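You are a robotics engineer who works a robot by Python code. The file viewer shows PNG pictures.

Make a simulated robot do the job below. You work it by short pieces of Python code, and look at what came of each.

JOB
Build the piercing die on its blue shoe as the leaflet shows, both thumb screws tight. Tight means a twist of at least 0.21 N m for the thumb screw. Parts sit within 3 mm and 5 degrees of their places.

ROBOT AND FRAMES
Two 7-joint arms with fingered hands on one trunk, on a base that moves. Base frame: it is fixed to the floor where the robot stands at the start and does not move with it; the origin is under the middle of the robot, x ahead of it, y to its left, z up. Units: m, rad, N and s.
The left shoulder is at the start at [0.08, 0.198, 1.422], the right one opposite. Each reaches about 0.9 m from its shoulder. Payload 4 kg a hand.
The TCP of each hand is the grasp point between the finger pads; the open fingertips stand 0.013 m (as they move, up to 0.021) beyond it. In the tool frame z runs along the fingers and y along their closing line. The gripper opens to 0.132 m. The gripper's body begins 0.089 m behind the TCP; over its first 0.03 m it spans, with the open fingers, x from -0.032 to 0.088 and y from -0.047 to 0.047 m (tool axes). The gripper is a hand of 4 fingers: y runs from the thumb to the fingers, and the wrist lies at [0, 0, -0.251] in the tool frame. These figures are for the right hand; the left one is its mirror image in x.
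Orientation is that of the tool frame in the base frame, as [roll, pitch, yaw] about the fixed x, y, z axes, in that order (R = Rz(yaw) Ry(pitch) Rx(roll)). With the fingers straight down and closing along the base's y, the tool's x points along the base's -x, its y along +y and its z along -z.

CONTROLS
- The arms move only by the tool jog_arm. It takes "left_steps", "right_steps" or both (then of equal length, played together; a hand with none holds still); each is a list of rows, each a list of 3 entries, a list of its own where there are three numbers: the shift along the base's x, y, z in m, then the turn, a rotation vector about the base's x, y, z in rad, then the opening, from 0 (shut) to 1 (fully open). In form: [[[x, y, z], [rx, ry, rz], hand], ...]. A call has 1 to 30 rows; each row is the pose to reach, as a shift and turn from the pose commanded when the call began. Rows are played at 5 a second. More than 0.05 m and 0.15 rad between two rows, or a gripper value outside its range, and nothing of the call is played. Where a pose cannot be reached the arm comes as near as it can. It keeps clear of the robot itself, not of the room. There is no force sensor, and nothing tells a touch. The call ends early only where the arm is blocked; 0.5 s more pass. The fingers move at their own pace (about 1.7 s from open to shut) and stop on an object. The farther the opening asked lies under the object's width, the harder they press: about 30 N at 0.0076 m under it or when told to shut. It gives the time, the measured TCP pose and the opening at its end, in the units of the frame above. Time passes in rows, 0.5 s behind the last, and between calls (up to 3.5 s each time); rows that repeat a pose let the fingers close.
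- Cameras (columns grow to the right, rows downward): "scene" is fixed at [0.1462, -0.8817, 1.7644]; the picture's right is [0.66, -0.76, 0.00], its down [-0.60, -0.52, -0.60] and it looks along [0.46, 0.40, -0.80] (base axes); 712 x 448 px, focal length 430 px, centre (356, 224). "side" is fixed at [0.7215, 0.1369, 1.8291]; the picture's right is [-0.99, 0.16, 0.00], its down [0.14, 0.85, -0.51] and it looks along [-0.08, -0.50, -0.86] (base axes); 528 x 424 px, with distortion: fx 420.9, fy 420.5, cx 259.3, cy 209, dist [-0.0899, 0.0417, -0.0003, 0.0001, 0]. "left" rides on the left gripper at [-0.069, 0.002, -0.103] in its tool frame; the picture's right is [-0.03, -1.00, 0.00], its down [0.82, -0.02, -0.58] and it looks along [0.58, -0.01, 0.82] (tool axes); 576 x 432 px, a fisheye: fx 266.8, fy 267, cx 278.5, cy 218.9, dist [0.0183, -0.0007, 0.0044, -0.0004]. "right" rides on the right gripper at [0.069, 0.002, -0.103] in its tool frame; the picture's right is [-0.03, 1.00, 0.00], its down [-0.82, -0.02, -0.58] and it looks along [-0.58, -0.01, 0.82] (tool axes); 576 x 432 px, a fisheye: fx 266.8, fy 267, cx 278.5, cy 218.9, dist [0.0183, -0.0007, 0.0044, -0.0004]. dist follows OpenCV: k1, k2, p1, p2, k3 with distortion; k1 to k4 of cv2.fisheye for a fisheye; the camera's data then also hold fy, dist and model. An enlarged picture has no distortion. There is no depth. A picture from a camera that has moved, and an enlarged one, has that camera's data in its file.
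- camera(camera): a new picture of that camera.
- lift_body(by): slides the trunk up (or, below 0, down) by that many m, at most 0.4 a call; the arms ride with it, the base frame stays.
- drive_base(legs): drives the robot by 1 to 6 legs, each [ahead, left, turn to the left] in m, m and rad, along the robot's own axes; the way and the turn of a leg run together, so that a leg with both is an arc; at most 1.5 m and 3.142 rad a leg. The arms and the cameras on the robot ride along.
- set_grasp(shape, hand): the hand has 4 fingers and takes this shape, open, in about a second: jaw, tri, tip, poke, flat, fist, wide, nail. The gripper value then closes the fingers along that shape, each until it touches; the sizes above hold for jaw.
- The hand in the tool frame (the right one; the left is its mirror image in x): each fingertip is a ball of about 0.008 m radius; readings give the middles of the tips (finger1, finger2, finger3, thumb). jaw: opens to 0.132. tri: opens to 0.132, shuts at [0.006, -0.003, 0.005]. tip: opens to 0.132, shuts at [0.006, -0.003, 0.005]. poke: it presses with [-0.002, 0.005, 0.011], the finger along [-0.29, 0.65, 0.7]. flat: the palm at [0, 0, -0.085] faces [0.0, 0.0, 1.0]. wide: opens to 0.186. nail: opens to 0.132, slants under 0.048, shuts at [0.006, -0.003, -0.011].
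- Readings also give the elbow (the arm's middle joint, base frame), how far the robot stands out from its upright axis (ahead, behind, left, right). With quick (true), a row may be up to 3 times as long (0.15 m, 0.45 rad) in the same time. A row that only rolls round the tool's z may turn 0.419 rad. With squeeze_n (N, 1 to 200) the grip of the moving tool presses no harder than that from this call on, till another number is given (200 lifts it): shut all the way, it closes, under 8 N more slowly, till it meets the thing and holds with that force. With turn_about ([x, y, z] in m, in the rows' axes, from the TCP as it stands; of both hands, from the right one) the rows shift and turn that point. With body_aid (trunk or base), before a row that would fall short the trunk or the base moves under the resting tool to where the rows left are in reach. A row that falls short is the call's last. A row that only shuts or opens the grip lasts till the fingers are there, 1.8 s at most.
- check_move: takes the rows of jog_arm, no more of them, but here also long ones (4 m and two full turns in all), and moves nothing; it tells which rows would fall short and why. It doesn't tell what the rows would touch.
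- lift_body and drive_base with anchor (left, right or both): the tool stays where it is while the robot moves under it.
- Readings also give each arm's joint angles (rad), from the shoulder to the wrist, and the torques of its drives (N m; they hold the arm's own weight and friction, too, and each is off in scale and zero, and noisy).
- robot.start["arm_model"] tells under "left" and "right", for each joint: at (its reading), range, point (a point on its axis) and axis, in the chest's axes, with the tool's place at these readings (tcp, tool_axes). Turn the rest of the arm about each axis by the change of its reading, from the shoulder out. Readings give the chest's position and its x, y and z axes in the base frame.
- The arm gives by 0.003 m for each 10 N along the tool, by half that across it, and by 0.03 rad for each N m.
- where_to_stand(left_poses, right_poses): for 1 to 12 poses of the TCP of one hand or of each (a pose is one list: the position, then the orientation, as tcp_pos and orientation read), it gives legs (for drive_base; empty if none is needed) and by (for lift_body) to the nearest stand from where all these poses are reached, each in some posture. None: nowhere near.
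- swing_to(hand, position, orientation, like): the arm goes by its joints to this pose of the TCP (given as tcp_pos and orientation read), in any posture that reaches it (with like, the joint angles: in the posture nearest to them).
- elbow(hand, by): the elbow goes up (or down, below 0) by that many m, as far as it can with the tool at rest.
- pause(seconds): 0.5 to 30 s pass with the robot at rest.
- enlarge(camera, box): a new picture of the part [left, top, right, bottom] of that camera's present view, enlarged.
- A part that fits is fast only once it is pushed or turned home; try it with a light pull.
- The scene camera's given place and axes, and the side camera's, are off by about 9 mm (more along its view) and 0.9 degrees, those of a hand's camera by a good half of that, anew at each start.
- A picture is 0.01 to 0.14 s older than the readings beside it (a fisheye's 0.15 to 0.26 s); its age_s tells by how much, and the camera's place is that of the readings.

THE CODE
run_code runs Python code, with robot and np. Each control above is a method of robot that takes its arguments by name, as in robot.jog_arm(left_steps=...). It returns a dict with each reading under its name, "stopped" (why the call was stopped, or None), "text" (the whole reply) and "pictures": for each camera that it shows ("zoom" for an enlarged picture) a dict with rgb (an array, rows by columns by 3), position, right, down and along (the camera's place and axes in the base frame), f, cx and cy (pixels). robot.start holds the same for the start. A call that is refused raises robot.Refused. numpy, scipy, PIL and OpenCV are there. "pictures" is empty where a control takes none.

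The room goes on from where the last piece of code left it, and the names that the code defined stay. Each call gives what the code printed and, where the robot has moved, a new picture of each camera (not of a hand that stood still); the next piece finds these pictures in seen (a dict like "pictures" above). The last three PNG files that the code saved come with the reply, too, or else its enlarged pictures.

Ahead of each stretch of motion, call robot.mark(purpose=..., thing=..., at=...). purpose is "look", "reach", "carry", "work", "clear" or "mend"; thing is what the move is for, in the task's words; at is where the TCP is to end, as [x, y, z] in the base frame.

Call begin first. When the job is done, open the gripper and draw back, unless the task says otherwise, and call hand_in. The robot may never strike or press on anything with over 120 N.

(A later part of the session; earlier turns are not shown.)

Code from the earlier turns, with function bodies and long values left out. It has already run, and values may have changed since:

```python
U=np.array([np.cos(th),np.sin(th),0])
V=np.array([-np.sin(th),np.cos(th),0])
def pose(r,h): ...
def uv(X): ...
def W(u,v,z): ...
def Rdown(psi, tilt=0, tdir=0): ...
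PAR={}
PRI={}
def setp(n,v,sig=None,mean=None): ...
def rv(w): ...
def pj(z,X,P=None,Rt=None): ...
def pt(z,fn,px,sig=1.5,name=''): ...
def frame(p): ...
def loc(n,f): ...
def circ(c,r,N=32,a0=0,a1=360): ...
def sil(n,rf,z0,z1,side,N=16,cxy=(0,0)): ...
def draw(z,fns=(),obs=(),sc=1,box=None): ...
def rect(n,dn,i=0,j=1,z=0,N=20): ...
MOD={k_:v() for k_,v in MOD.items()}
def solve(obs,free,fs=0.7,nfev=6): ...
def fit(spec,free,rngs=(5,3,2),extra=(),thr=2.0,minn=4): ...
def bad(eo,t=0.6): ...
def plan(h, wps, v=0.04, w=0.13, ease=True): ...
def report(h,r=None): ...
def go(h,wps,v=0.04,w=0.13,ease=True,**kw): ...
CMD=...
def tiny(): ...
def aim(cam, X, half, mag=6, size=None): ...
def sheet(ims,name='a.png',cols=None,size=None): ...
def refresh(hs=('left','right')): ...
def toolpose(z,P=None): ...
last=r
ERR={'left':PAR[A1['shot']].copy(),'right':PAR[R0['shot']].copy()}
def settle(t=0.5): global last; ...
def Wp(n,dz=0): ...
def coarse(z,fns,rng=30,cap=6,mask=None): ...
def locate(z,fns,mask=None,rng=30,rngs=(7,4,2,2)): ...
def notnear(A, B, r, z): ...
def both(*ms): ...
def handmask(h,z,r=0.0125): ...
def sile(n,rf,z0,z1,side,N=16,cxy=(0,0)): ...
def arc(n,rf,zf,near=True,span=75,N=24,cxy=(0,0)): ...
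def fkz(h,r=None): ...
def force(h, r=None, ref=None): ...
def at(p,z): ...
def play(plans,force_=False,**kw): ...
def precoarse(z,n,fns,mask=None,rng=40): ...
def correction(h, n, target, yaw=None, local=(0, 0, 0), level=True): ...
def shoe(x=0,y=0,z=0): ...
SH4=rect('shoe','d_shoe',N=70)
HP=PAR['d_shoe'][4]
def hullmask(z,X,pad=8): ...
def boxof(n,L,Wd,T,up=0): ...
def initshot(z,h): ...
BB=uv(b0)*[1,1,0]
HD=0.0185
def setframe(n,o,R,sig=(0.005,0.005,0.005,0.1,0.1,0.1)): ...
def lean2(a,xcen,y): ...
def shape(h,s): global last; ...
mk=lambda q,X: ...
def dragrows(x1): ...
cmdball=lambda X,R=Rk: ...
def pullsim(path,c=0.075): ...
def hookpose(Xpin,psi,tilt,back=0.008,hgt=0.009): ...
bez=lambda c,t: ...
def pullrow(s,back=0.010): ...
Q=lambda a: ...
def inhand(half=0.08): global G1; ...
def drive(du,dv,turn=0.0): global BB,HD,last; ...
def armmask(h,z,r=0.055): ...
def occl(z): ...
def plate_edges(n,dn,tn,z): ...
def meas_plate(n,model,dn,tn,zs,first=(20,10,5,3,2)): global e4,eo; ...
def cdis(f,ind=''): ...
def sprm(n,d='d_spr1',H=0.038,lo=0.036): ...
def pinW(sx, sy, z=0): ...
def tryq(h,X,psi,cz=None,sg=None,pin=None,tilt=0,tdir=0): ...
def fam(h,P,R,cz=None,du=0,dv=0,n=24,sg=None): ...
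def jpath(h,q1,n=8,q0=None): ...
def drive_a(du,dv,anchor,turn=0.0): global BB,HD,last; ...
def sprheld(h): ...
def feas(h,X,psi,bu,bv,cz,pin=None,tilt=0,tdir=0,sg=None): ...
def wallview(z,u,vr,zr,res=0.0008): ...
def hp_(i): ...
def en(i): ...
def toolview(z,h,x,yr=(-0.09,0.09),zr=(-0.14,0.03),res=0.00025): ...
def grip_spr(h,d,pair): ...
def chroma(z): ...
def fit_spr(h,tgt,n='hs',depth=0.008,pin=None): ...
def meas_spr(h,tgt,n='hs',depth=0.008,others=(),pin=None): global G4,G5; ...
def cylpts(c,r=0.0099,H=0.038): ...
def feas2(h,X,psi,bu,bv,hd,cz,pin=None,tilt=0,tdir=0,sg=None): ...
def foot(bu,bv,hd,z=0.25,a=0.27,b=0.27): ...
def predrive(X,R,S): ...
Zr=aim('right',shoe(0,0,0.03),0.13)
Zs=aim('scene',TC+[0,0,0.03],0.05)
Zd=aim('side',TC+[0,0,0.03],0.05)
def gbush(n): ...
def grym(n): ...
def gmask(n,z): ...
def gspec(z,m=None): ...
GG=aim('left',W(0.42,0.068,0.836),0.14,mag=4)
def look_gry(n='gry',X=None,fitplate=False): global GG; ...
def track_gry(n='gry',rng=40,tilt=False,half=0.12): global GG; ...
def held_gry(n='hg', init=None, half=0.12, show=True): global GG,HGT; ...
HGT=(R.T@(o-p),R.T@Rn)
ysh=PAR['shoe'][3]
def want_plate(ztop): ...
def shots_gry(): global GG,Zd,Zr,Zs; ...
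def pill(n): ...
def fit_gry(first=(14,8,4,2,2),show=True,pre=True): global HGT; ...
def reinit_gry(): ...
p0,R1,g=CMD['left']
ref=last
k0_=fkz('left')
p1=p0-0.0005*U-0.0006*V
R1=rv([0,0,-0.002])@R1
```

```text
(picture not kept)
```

```python
p0,R1,g=CMD['left']; ref=last; k0_=fkz('left'); p1=p0-0.0003*V
play({'left':[(p1-[0,0,d],R1,g) for d in(0.003,0.007,0.011,0.015,0.019,0.022,0.024,0.0255)]})
print('fk',np.round((fkz('left')-k0_)*1000,1),'F',np.round(force('left',ref=ref),1))
shots_gry(); reinit_gry(); eo=fit_gry(); print(PAR['hg'])
```

```text
STOPPED stopped in row 5 (right hand): the arm was blocked (arm near the robot's body); the commanded pose is now the measured one []
left t 445.7 cmd [ 0.01   -0.0066  0.9379] psi 90.0 read-cmd mm [-2.2  2.9 13.2] rot [0.002 0.005 0.008] open 0.0515 chest z 1.413
   q [-0.702, -1.093, 1.567, 1.216, 0.712, -2.103, 1.686] tau [2.68, 4.5, 16.69, 10.16, -0.36, 0.01, 0.01]
Traceback (most recent call last):
  File "code270", line 2, in <module>
    play({'left':[(p1-[0,0,d],R1,g) for d in(0.003,0.007,0.011,0.015,0.019,0.022,0.024,0.0255)]})
    ~~~~^^^^^^^^^^^^^^^^^^^^^^^^^^^^^^^^^^^^^^^^^^^^^^^^^^^^^^^^^^^^^^^^^^^^^^^^^^^^^^^^^^^^^^^^^
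  File "code57", line 17, in play
    raise RuntimeError(r['stopped'])
RuntimeError: stopped in row 5 (right hand): the arm was blocked (arm near the robot's body); the commanded pose is now the measured one
at 446 s; pictures: scene, left, side
```

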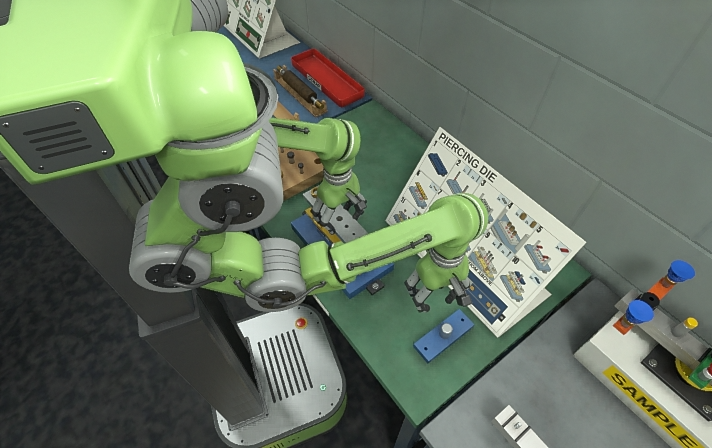

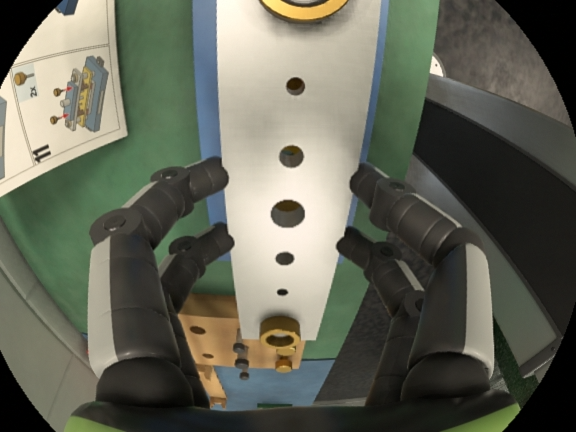

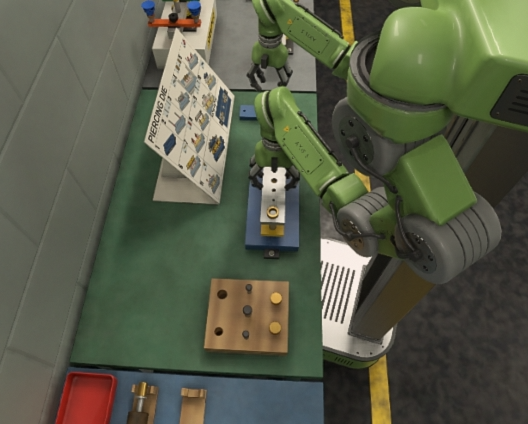

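```python
report('left'); report('right'); print('F',np.round(force('left',ref=ref),1))
CMD['right']=pose(last,'right')+(CMD['right'][2],)
shots_gry(); report('left'); report('right'); print('F',np.round(force('left',ref=ref),1))
ERR['left'][3:]=[-0.002,0,0.001]; PAR[GG['shot']]=ERR['left'].copy()
reinit_gry(); eo=fit_gry(); print(PAR['hg'])
```

```text
left t 445.7 cmd [ 0.0078 -0.0037  0.9511] psi 90.5 read-cmd mm [0. 0. 0.] rot [0. 0. 0.] open 0.0515 chest z 1.413
   q [-0.702, -1.093, 1.567, 1.216, 0.712, -2.103, 1.686] tau [2.68, 4.5, 16.69, 10.16, -0.36, 0.01, 0.01]
right t 445.7 cmd [ 0.0357 -0.303   0.99  ] psi 254.4 read-cmd mm [-3.1 -2.4  0.3] rot [-0.001  0.005 -0.002] open 0.035 chest z 1.413
   q [0.19, -0.702, 1.278, 1.368, 2.129, 2.534, -1.183] tau [-1.4, 7.06, 13.39, 4.16, 0.05, 0.22, 0.14]
F [-2.8  1.   3. ]
left t 446.2 cmd [ 0.0078 -0.0037  0.9511] psi 90.5 read-cmd mm [ 0.1  0.  -0.1] rot [0. 0. 0.] open 0.0515 chest z 1.413
   q [-0.702, -1.093, 1.567, 1.216, 0.712, -2.103, 1.686] tau [2.51, 4.1, 16.84, 10.4, -0.38, -0.02, 0.0]
right t 446.2 cmd [ 0.0326 -0.3054  0.9903] psi 254.2 read-cmd mm [0.1 0.1 0.1] rot [0. 0. 0.] open 0.035 chest z 1.413
   q [0.19, -0.702, 1.278, 1.368, 2.129, 2.534, -1.183] tau [-1.39, 6.41, 13.24, 4.4, 0.06, 0.14, 0.14]
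F [-1.2  0.3  1.1]
locate ('right', 436.7) [ 2.1 -1.6 -5.5 -2.7 -1.8  0.8] sd [2.5 1.4 1.  0.2 0.3 0.6] n 102 med 0.24 coarse [ 10 -10]
sd [0.04 0.05 0.06 0.49 0.63 1.04] ERR [ 2.6 -6.1 -0.  -2.2 -0.7  1.6] in tool [ 0.1 -0.   1.5] [('left0', 1.9), ('left2', 1.5), ('left5', 1.9)]
tilt [ 0.0012 -0.0007] yaw-shoe -0.0021
pA hole bottom - pillar top [  0.15   0.48 -19.36]
pB hole bottom - pillar top [  0.57   0.47 -19.13]
[ 0.0058 -0.0048  0.9512  1.5761  0.0012 -0.0007]
at 446 s; pictures: scene, side, a.png
```

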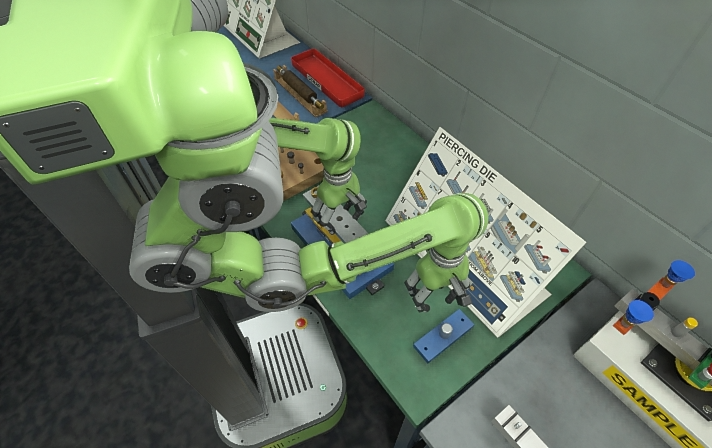

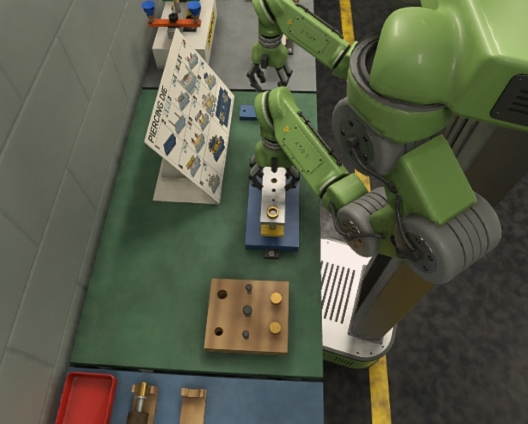

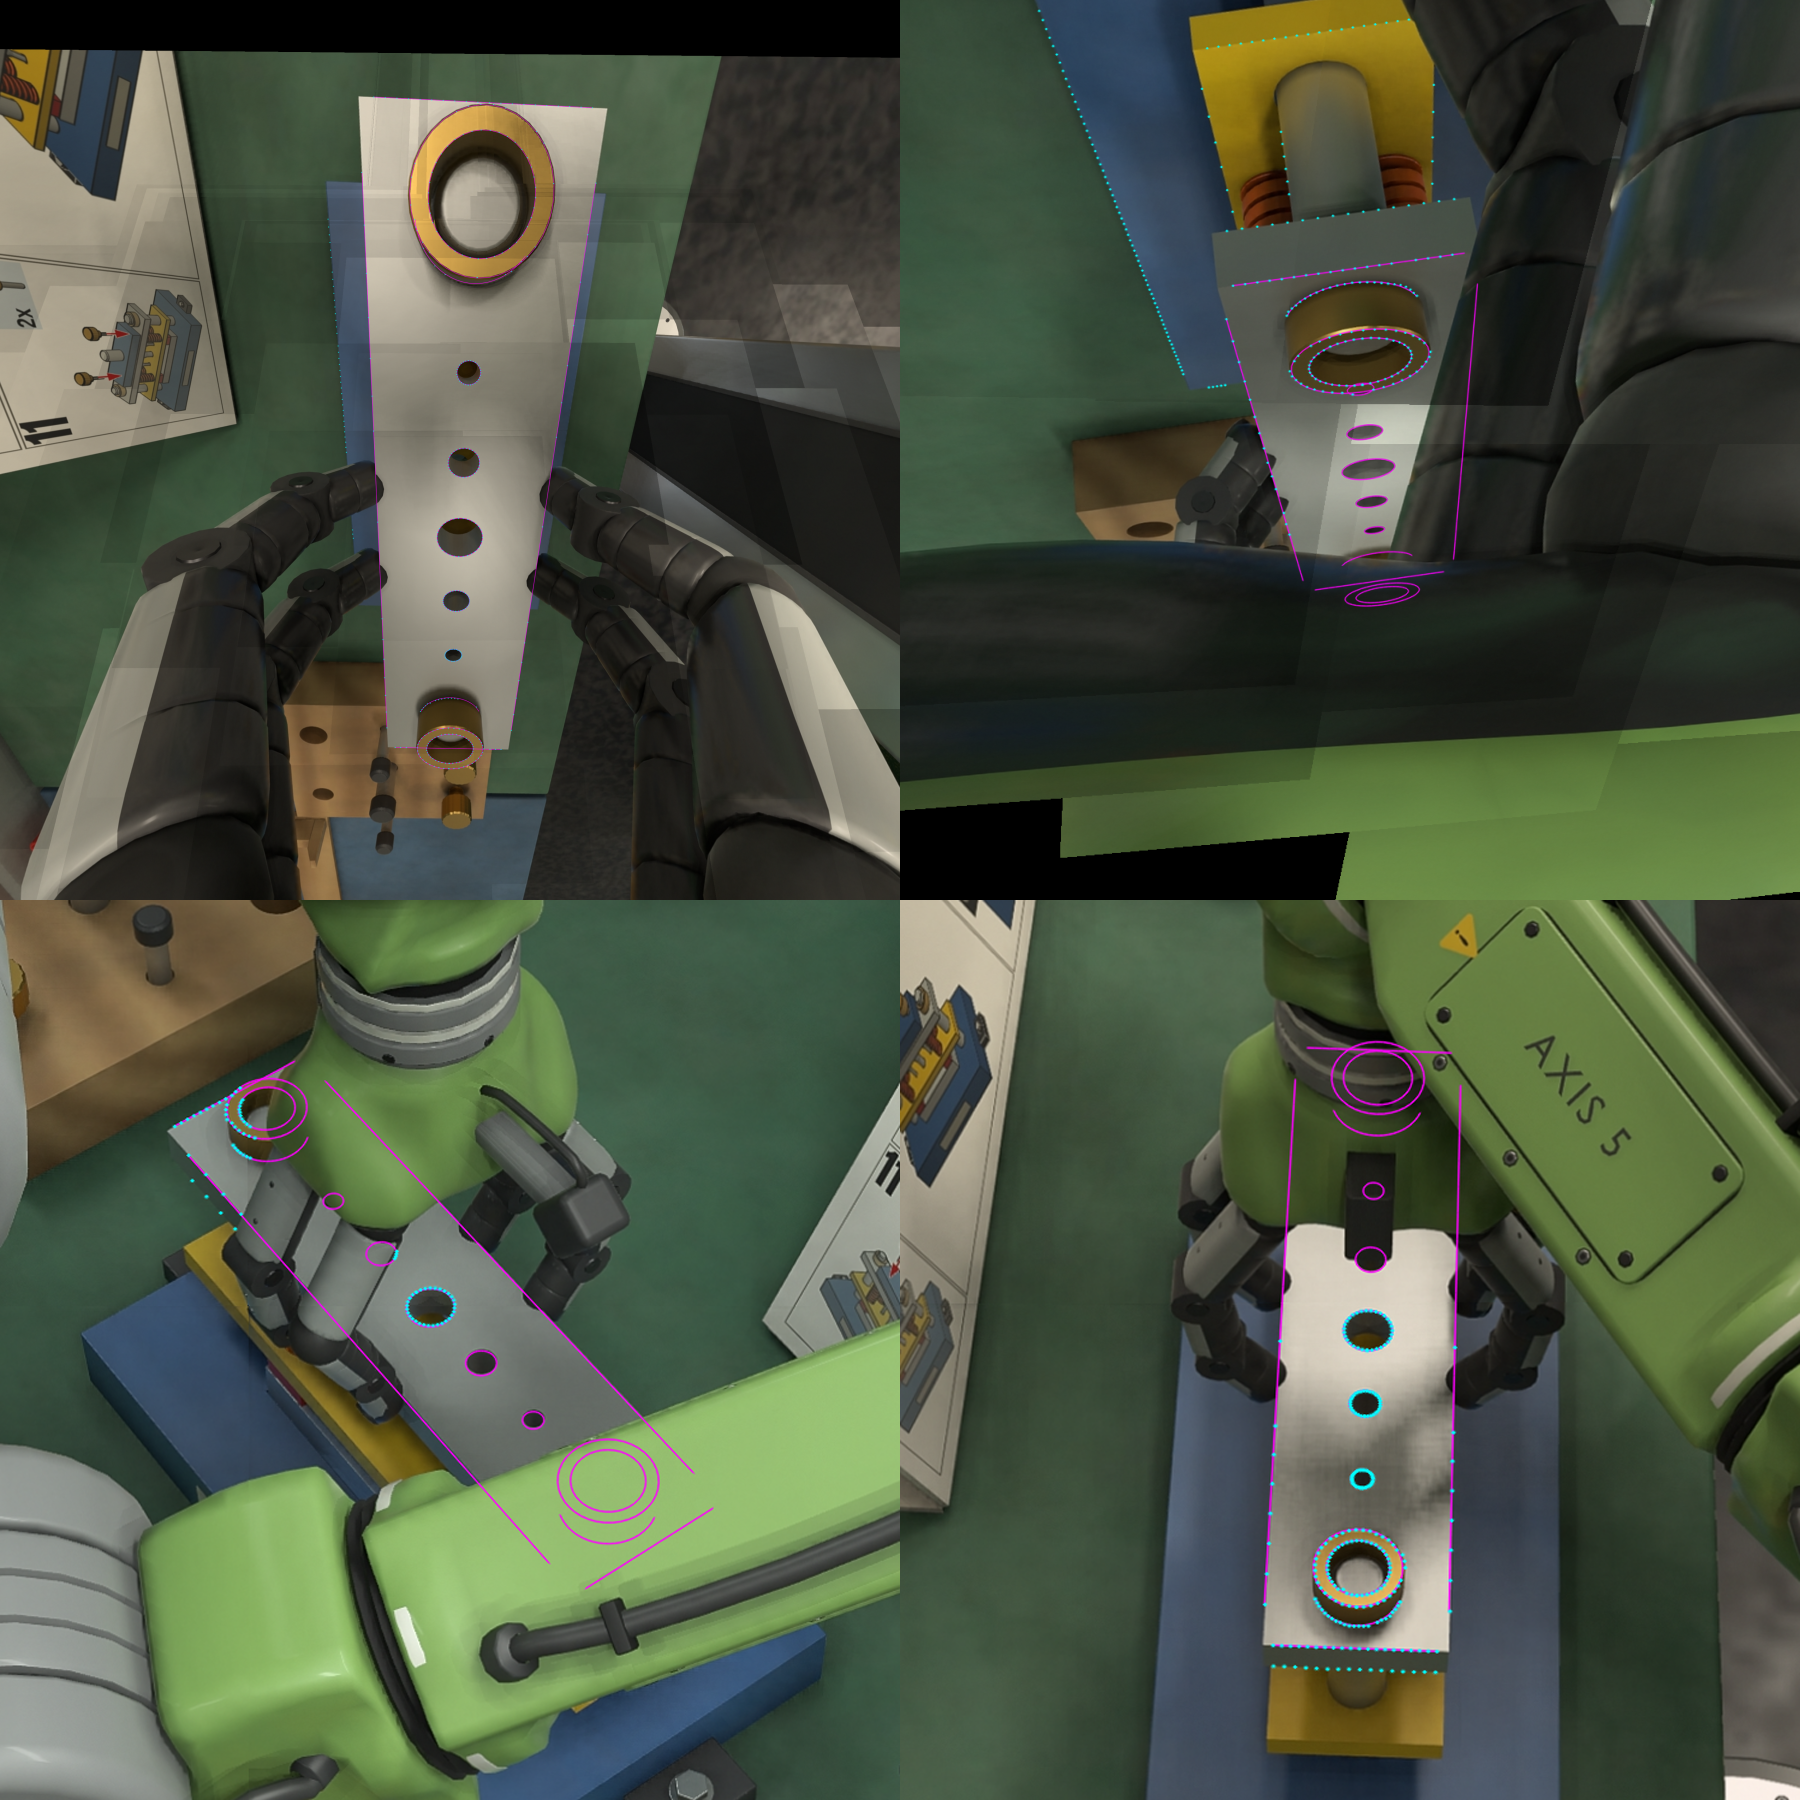

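```python
p0,R1,g=CMD['left']; ref=last; k0_=fkz('left'); p1=p0-0.0003*V-0.0002*U
rr=plan('right',[(W(0.072,-0.30,0.975),None,None)],v=0.015)
robot.mark(purpose='carry',thing='grey punch holder',at=[float(x) for x in p1-[0,0,0.016]])
play({'left':[(p1-[0,0,d],R1,g) for d in(0.002,0.005,0.008,0.011,0.013,0.015,0.0165)],'right':rr})
print('fk',np.round((fkz('left')-k0_)*1000,1),'F',np.round(force('left',ref=ref),1))
shots_gry(); reinit_gry(); eo=fit_gry(); print(PAR['hg'])
```

```text
left t 447.8 cmd [ 0.0076 -0.004   0.9346] psi 90.5 read-cmd mm [-0.2 -0.8  4.9] rot [-0.002 -0.004 -0.   ] open 0.0515 chest z 1.4112
   q [-0.705, -1.051, 1.501, 1.236, 0.703, -2.089, 1.681] tau [3.12, 3.31, 13.51, 8.01, -0.36, 0.3, -0.05]
right t 447.8 cmd [ 0.072 -0.3    0.975] psi 254.2 read-cmd mm [0.4 2.  0.5] rot [-0.001 -0.002  0.   ] open 0.035 chest z 1.4112
   q [0.124, -0.548, 1.213, 1.248, 2.176, 2.471, -1.07] tau [-1.28, 9.03, 13.55, 4.5, 0.11, 0.09, 0.2]
fk [  0.8  -1.4 -10. ] F [-4.5  1.8 11.9]
locate ('right', 447.8) [ 1.9 -6.4 -5.7 -4.2 -3.6  3.1] sd [2.1 2.5 1.  0.3 1.3 0.9] n 96 med 0.50 coarse [-1 -3]
sd [0.05 0.04 0.05 0.57 0.39 1.1 ] ERR [ 0.4 -5.4  0.9 -2.8 -0.7  5. ] in tool [ 0.1 -0.   1.2] [('left0', 2.1), ('left2', 1.5), ('left5', 1.6), ('right0', 1.4)]
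tilt [ 0.0007 -0.0002] yaw-shoe -0.0006
pA hole bottom - pillar top [ -0.53   0.11 -32.1 ]
pB hole bottom - pillar top [ -0.42   0.11 -31.97]
[ 0.0049 -0.0051  0.9384  1.5777  0.0007 -0.0002]
at 448 s; pictures: scene, right, left, side, a.png
```

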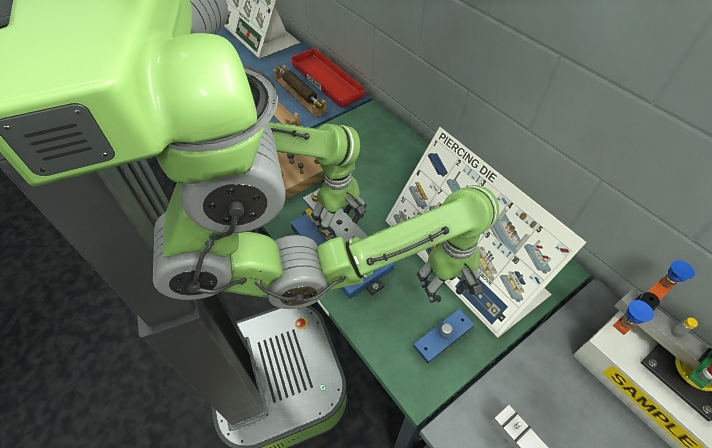

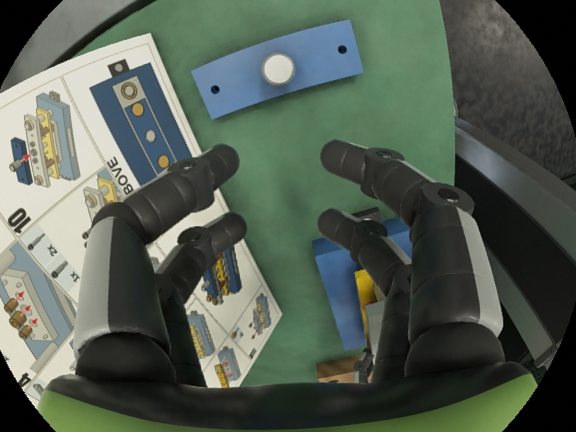

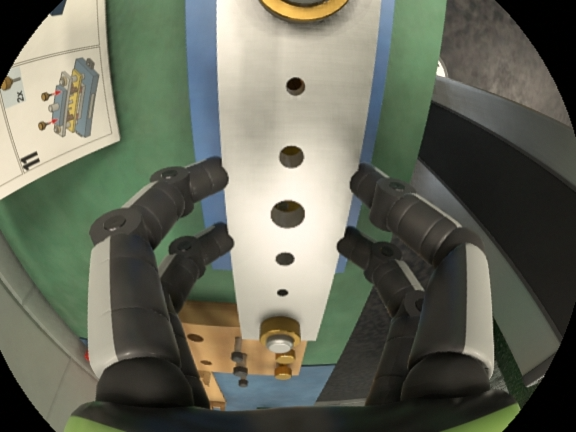

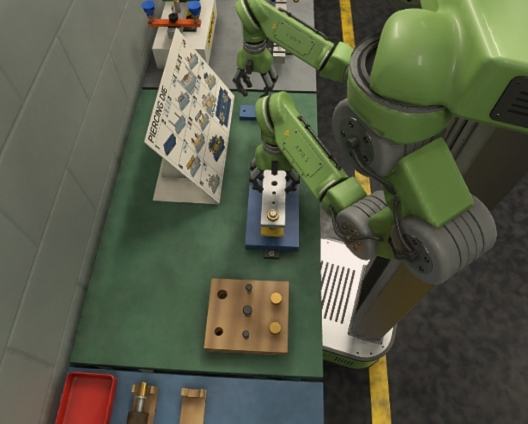

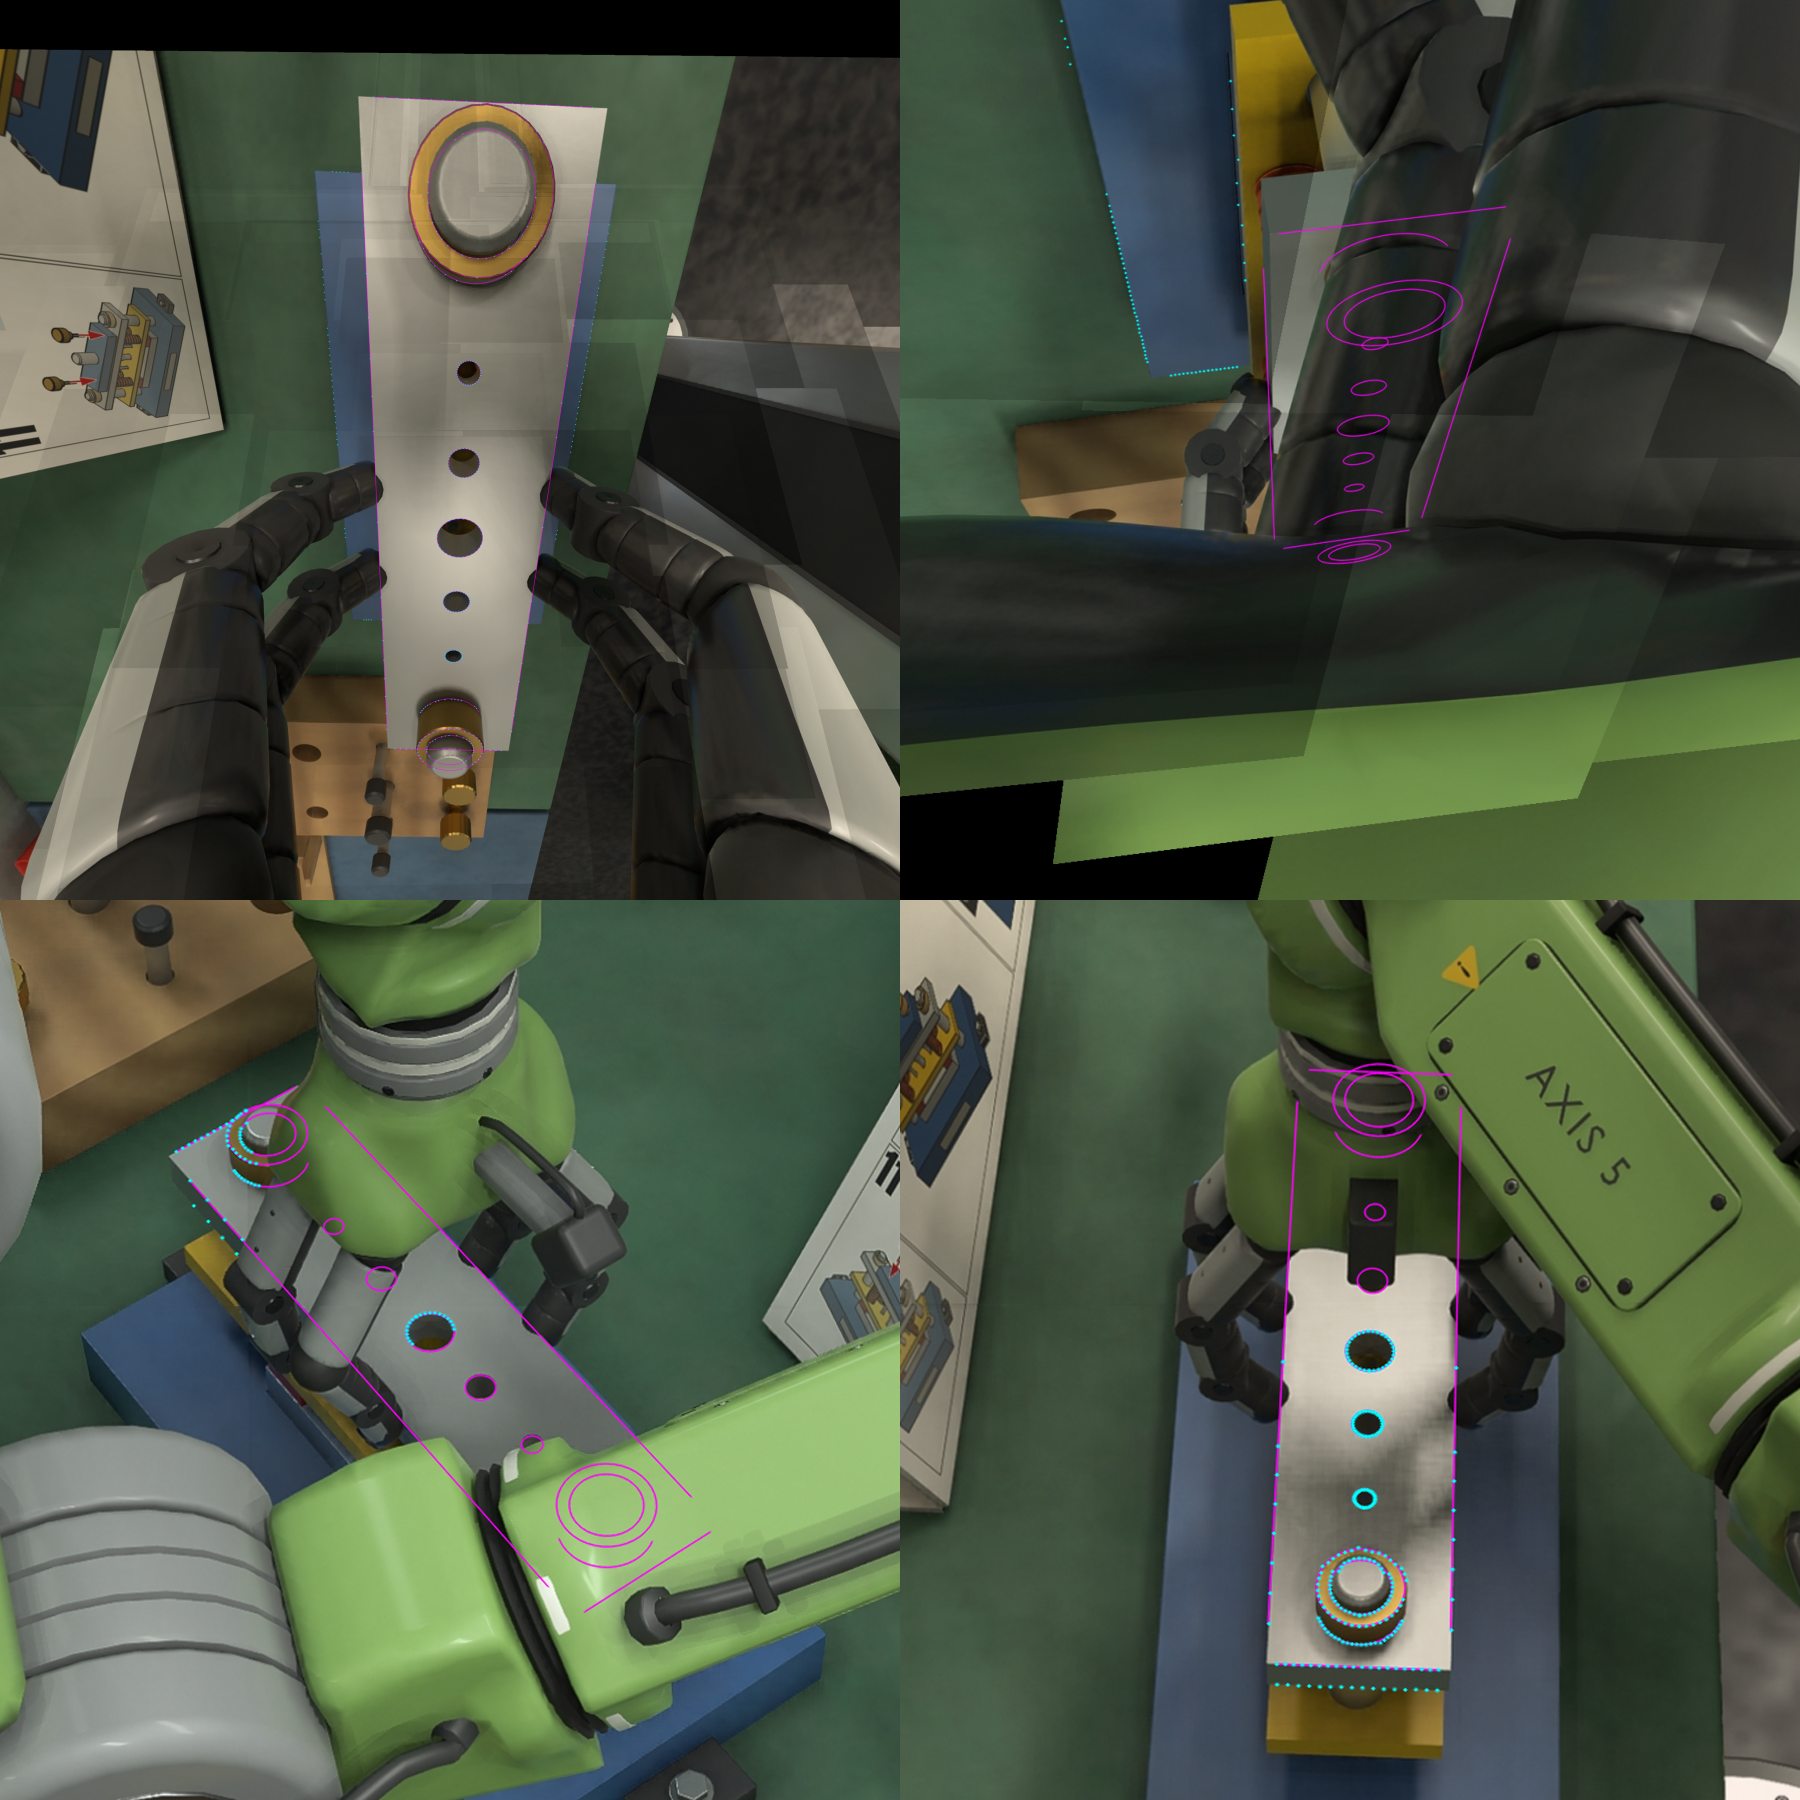

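```python
setp('gS',list(PAR['hg'][:4])+[0,0],[0.001]*3+[0.005]*3); print(PAR['gS'],PAR['d_yel'])
WD=W(0.03,0.315,0.875)
Pd=aim('side',WD,0.085); Ps=aim('scene',WD,0.085); Pl=aim('left',WD,0.085); initshot(Pl,'left')
sheet([Pd,Ps,Pl['rgb'][::-1,::-1]],'a.png',3,660)
```

```text
[ 0.0049 -0.0051  0.9384  1.5777  0.      0.    ] [0.2404 0.0582 0.0981 0.0097 0.0118 0.029  0.0066 0.0036]
at 448 s; pictures: a.png
```

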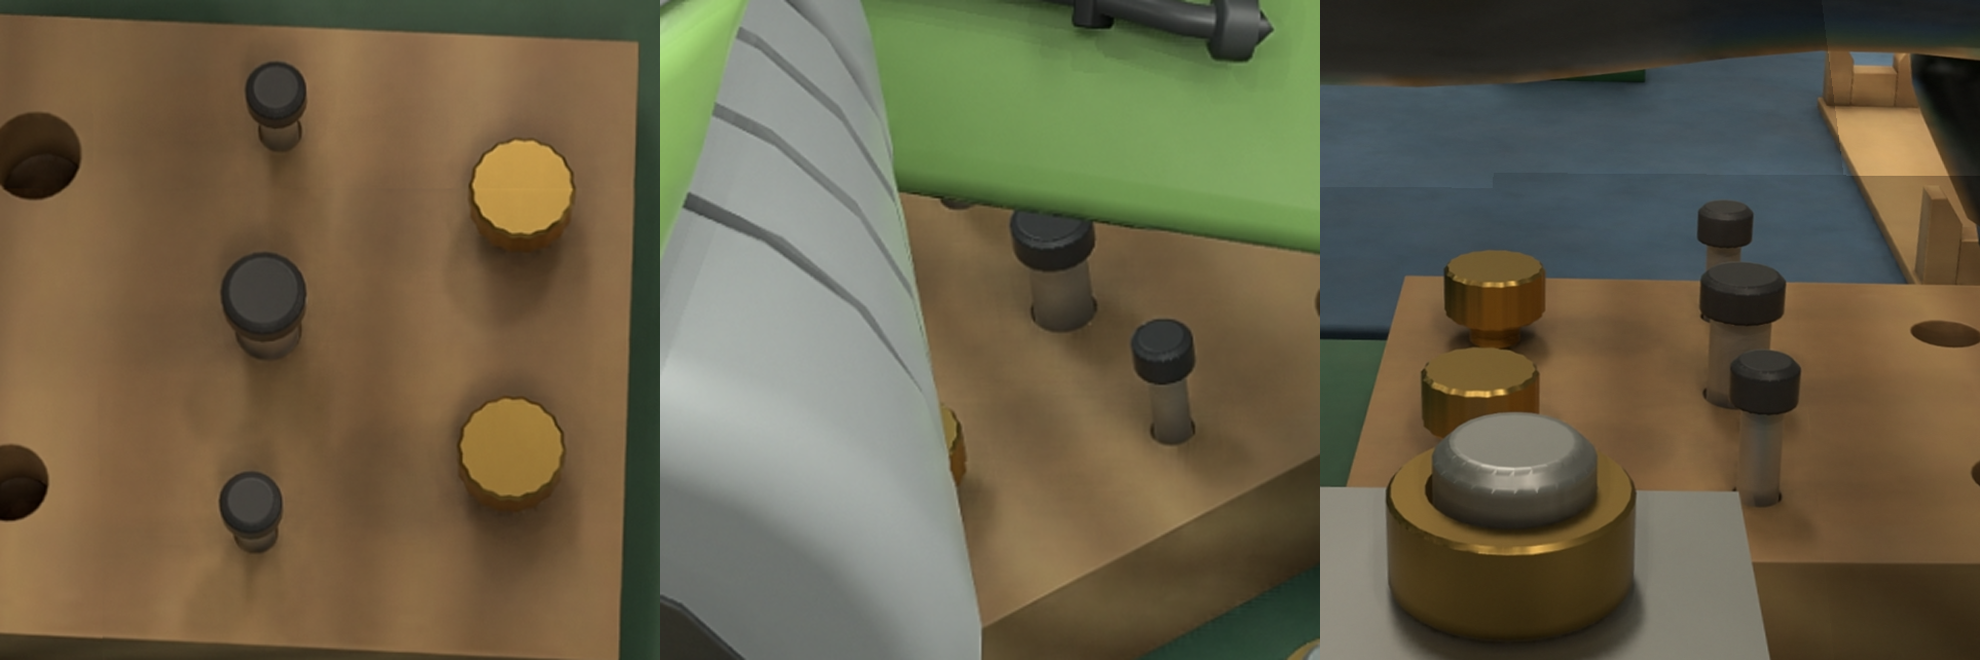

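```python
setp('d_ps',[0.0078,0.0059,0.010,0.0048],[0.0005,0.0005,0.002,0.0005]); setp('d_pb',[0.0108,0.0089,0.010,0.0078],[0.0005,0.0005,0.002,0.0005])
setp('d_sc',[0.0131,0.0122,0.0135,0.007,0.022],[0.0005,0.0005,0.003,0.002,0.003])
def punm(n,d,lo=0.03):
    return [loc(n,lambda P:circ([0,0,0],P[d][1],32)),arc(n,lambda P:P[d][0],lambda P:-P[d][2]),
            sile(n,lambda P:P[d][0],-0.0025,lambda P:-P[d][2]+0.0005,1,8),sile(n,lambda P:P[d][0],-0.0025,lambda P:-P[d][2]+0.0005,-1,8),
            sile(n,lambda P:P[d][3],-0.018,-lo,1,12),sile(n,lambda P:P[d][3],-0.018,-lo,-1,12)]
def scrm(n,d='d_sc'):
    return [loc(n,lambda P:circ([0,0,0],P[d][1],48)),arc(n,lambda P:P[d][0],lambda P:-P[d][2]),
            sile(n,lambda P:P[d][0],-0.002,lambda P:-P[d][2]+0.0005,1,8),sile(n,lambda P:P[d][0],-0.002,lambda P:-P[d][2]+0.0005,-1,8)]
DP={'pun0':'d_pb','pun1':'d_ps','pun2':'d_ps'}
for n in DP: MOD[n]=punm(n,DP[n]); PRI[n]=(PAR[n].copy(),np.array([0.003,0.003,0.002,1e-4]))
setp('scr1',[-0.013,0.277,0.883,0],[0.004,0.004,0.003,1e-4]); setp('scr2',[-0.013,0.347,0.883,0],[0.004,0.004,0.003,1e-4])
for n in('scr1','scr2'): MOD[n]=scrm(n); precoarse(Pd,n,MOD[n][:1],rng=30)
ALL=sum([MOD[n] for n in('pun0','pun1','pun2','scr1','scr2')],[])
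pm=notnear(shoe(HP,0,0.09),shoe(HP,0,0.098),0.018,Pl)
eo,sd=fit([(Pd,[f for n in DP for f in MOD[n][:2]]+MOD['scr1'][:2]+MOD['scr2'][:2]),(Ps,MOD['pun1']+MOD['pun0'][1:]),(Pl,ALL,pm),(GG,grym('gS')+gbush('gS')[::3],handmask('left',GG))],
   ['pun0','pun1','pun2','scr1','scr2','d_ps','d_pb','d_sc'],(10,6,4,2,2))
for n in('pun0','pun1','pun2','scr1','scr2','d_ps','d_pb','d_sc'): print(n,PAR[n])
print(bad(eo))
sheet([draw(z,ALL,eo) for z in(Pd,Ps,Pl)],'a.png',3,660)
```

```text
pun0 [ 0.0533  0.3154  0.8931 -0.    ]
pun1 [ 0.0538  0.2605  0.893  -0.    ]
pun2 [ 0.053   0.3703  0.8931 -0.    ]
scr1 [-0.0117  0.2798  0.8827 -0.    ]
scr2 [-0.0118  0.3498  0.8827  0.    ]
d_ps [0.0078 0.0077 0.0082 0.0049]
d_pb [0.0108 0.0106 0.0082 0.0079]
d_sc [0.0138 0.0127 0.0132 0.007  0.022 ]
[('side0', 0.7), ('side2', 0.6), ('side3', 0.6), ('side4', 0.8), ('side8', 0.7), ('side9', 0.7), ('left4', 0.6), ('left23', 0.7), ('left3', 0.8), ('left9', 1.8), ('left10', 0.8)]
at 448 s; pictures: a.png
```

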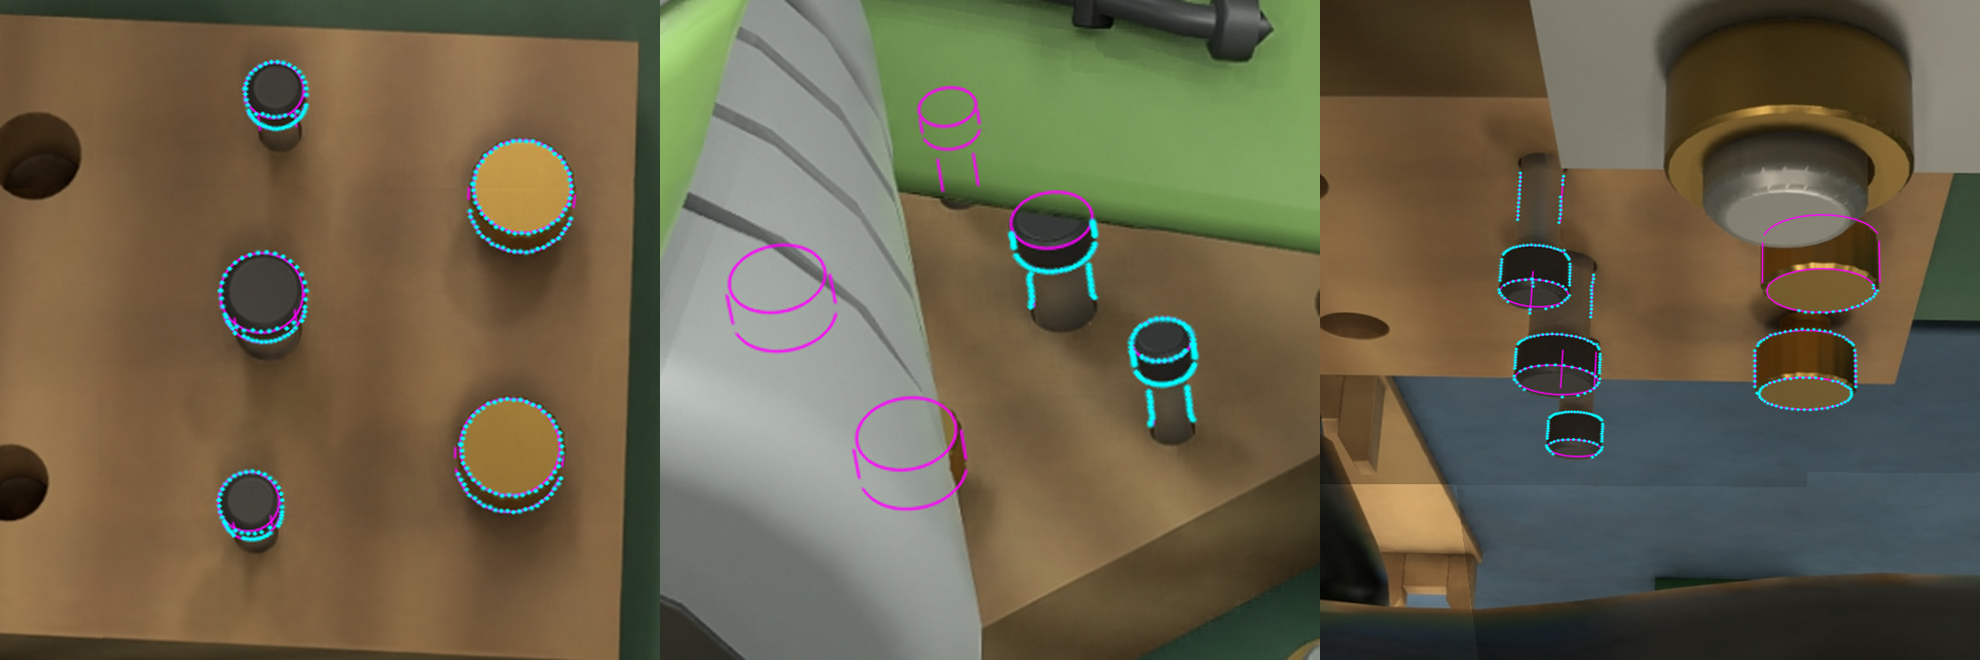

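```python
def punm(n,d,lo=0.03):
    return [loc(n,lambda P:circ([0,0,0],P[d][0]-0.0001,32)),arc(n,lambda P:P[d][0],lambda P:-P[d][2]),
            sile(n,lambda P:P[d][0],-0.001,lambda P:-P[d][2]+0.0005,1,8),sile(n,lambda P:P[d][0],-0.001,lambda P:-P[d][2]+0.0005,-1,8),
            sile(n,lambda P:P[d][3],-0.018,-lo,1,12),sile(n,lambda P:P[d][3],-0.018,-lo,-1,12)]
for n in DP: MOD[n]=punm(n,DP[n])
p,Rn,_=CMD['left']
robot.mark(purpose='clear',thing='grey punch holder',at=[float(x) for x in p+[0,0,0.06]])
play({'left':[(p+[0,0,0.002],Rn,0.075)]})
print(last['left_fingertips'])
go('left',[(p+[0,0,0.025],None,None,0.012),(p+[0,0,0.05]+0.02*U+0.01*V,Rdown(450),0.05)],v=0.025)
S3=(-0.41,0.02,0.0)
robot.mark(purpose='reach',thing='small punch',at=[float(x) for x in Wp('pun2',0.03)])
drive_a(S3[0]-BB[0],S3[1]-BB[1],'both',S3[2]-HD); print(BB,np.degrees(HD))
```

```text
left t 449.0 cmd [ 0.0076 -0.004   0.9366] psi 90.5 read-cmd mm [ 0.1 -1.   2.6] rot [-0.002 -0.004 -0.   ] open 0.0566 chest z 1.4118
   q [-0.703, -1.049, 1.499, 1.232, 0.703, -2.087, 1.679] tau [1.97, 0.07, 9.62, 5.34, -0.3, 0.24, 0.01]
[[-0.0179, 0.0357, 0.0052], [0.0178, 0.0361, 0.0053], [0.0179, -0.0368, 0.0055], [-0.0176, -0.0358, 0.0048]]
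left t 450.6 cmd [0.0276 0.006  0.9846] psi 90.0 read-cmd mm [-1.9  0.8  0.7] rot [ 0.     0.001 -0.001] open 0.0514 chest z 1.4076
   q [-0.614, -1.115, 1.625, 1.283, 0.808, -2.25, 1.681] tau [2.04, 1.06, 10.83, 5.73, -0.3, 0.04, 0.04]
moved [-0.1328 -0.0345  0.    ] turn 0.2533 None
left t 454.4 cmd [0.0276 0.006  0.9846] psi 90.0 read-cmd mm [-2.6 -1.   1.6] rot [ 0.002  0.001 -0.006] open 0.0499 chest z 1.4095
   q [-0.508, -0.408, 1.45, 0.766, 0.822, -2.272, 1.328] tau [2.47, 7.19, 12.59, 5.68, -0.21, 0.17, -0.01]
right t 454.4 cmd [ 0.072 -0.3    0.975] psi 254.2 read-cmd mm [-2.3  0.2 -0.2] rot [-0.    -0.005 -0.002] open 0.035 chest z 1.4095
   q [0.257, -0.239, 1.086, 1.059, 2.196, 2.447, -0.929] tau [-1.51, 12.62, 14.43, 4.29, 0.07, 0.13, 0.23]
[-0.4066  0.006   0.    ] -0.3145658157282775
at 454 s; pictures: scene, right, left, side
```

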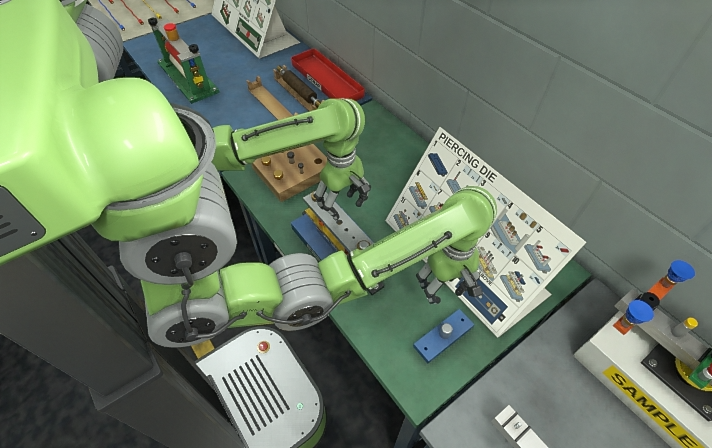

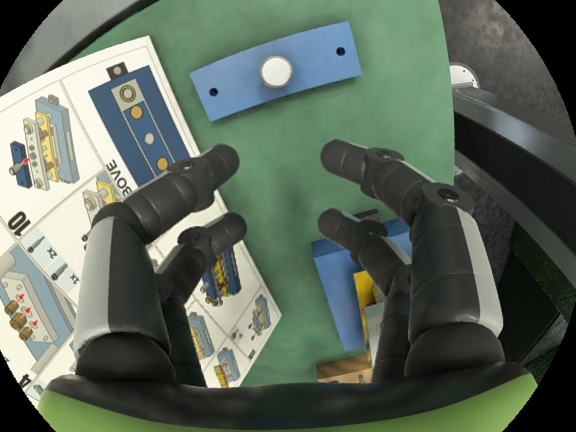

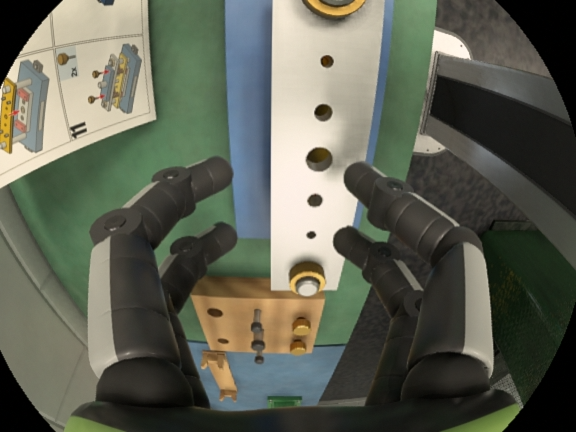

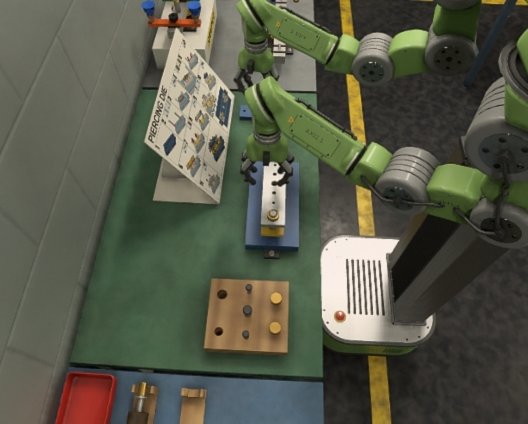

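```python
settle(); refresh()
GG=aim('left',shoe(0,0,0.08),0.16,mag=4); initshot(GG,'left'); Zs=aim('scene',shoe(0,0,0.07),0.15); Zd=aim('side',shoe(0,0,0.07),0.15)
n='gS'; GM=grym(n); GO=[gbush(n)[i] for i in(0,2,3,5)]
hull=lambda z:hullmask(z,boxof(n,0.245,0.062,0.015,0.001),6)
locate(GG,GM+GO,both(handmask('left',GG)),rng=50,rngs=(10,5,3))
PRI[n]=(PAR[n].copy(),np.array([0.002]*3+[0.01]*3)); PRI[GG['shot']]=(PAR[GG['shot']].copy(),np.array([0.01]*3+[0.004]*3))
spec=[(GG,GM,both(handmask('left',GG),gmask(n,GG))),(GG,GO,handmask('left',GG)),(GG,SH4,both(handmask('left',GG),hull(GG)))]
for z in(Zs,Zd): spec+=[(z,GM+plate_edges(n,'d_gry','t_gry',z),both(occl(z),gmask(n,z))),(z,GO,occl(z))]
eo,sd=fit(spec,[n,GG['shot']],(6,3,2)); ERR['left']=PAR[GG['shot']].copy(); print(PAR[n],ERR['left'],bad(eo,0.8))
sheet([draw(z,GM+GO,eo) for z in(GG,Zs,Zd)],'a.png',3,660)
```

```text
locate ('left', 454.4) [-1.2 -3.4 -4.3 -3.8 -1.5  1.8] sd [0.9 1.7 0.4 0.1 0.1 0.1] n 283 med 0.42 coarse [-4 14]
[ 0.0049 -0.0052  0.9386  1.5782  0.0003 -0.0003] [ 0.0029 -0.003  -0.0057 -0.0039 -0.0015  0.0013] [('left0', 1.6), ('left1', 1.6)]
at 455 s; pictures: scene, side, a.png
```

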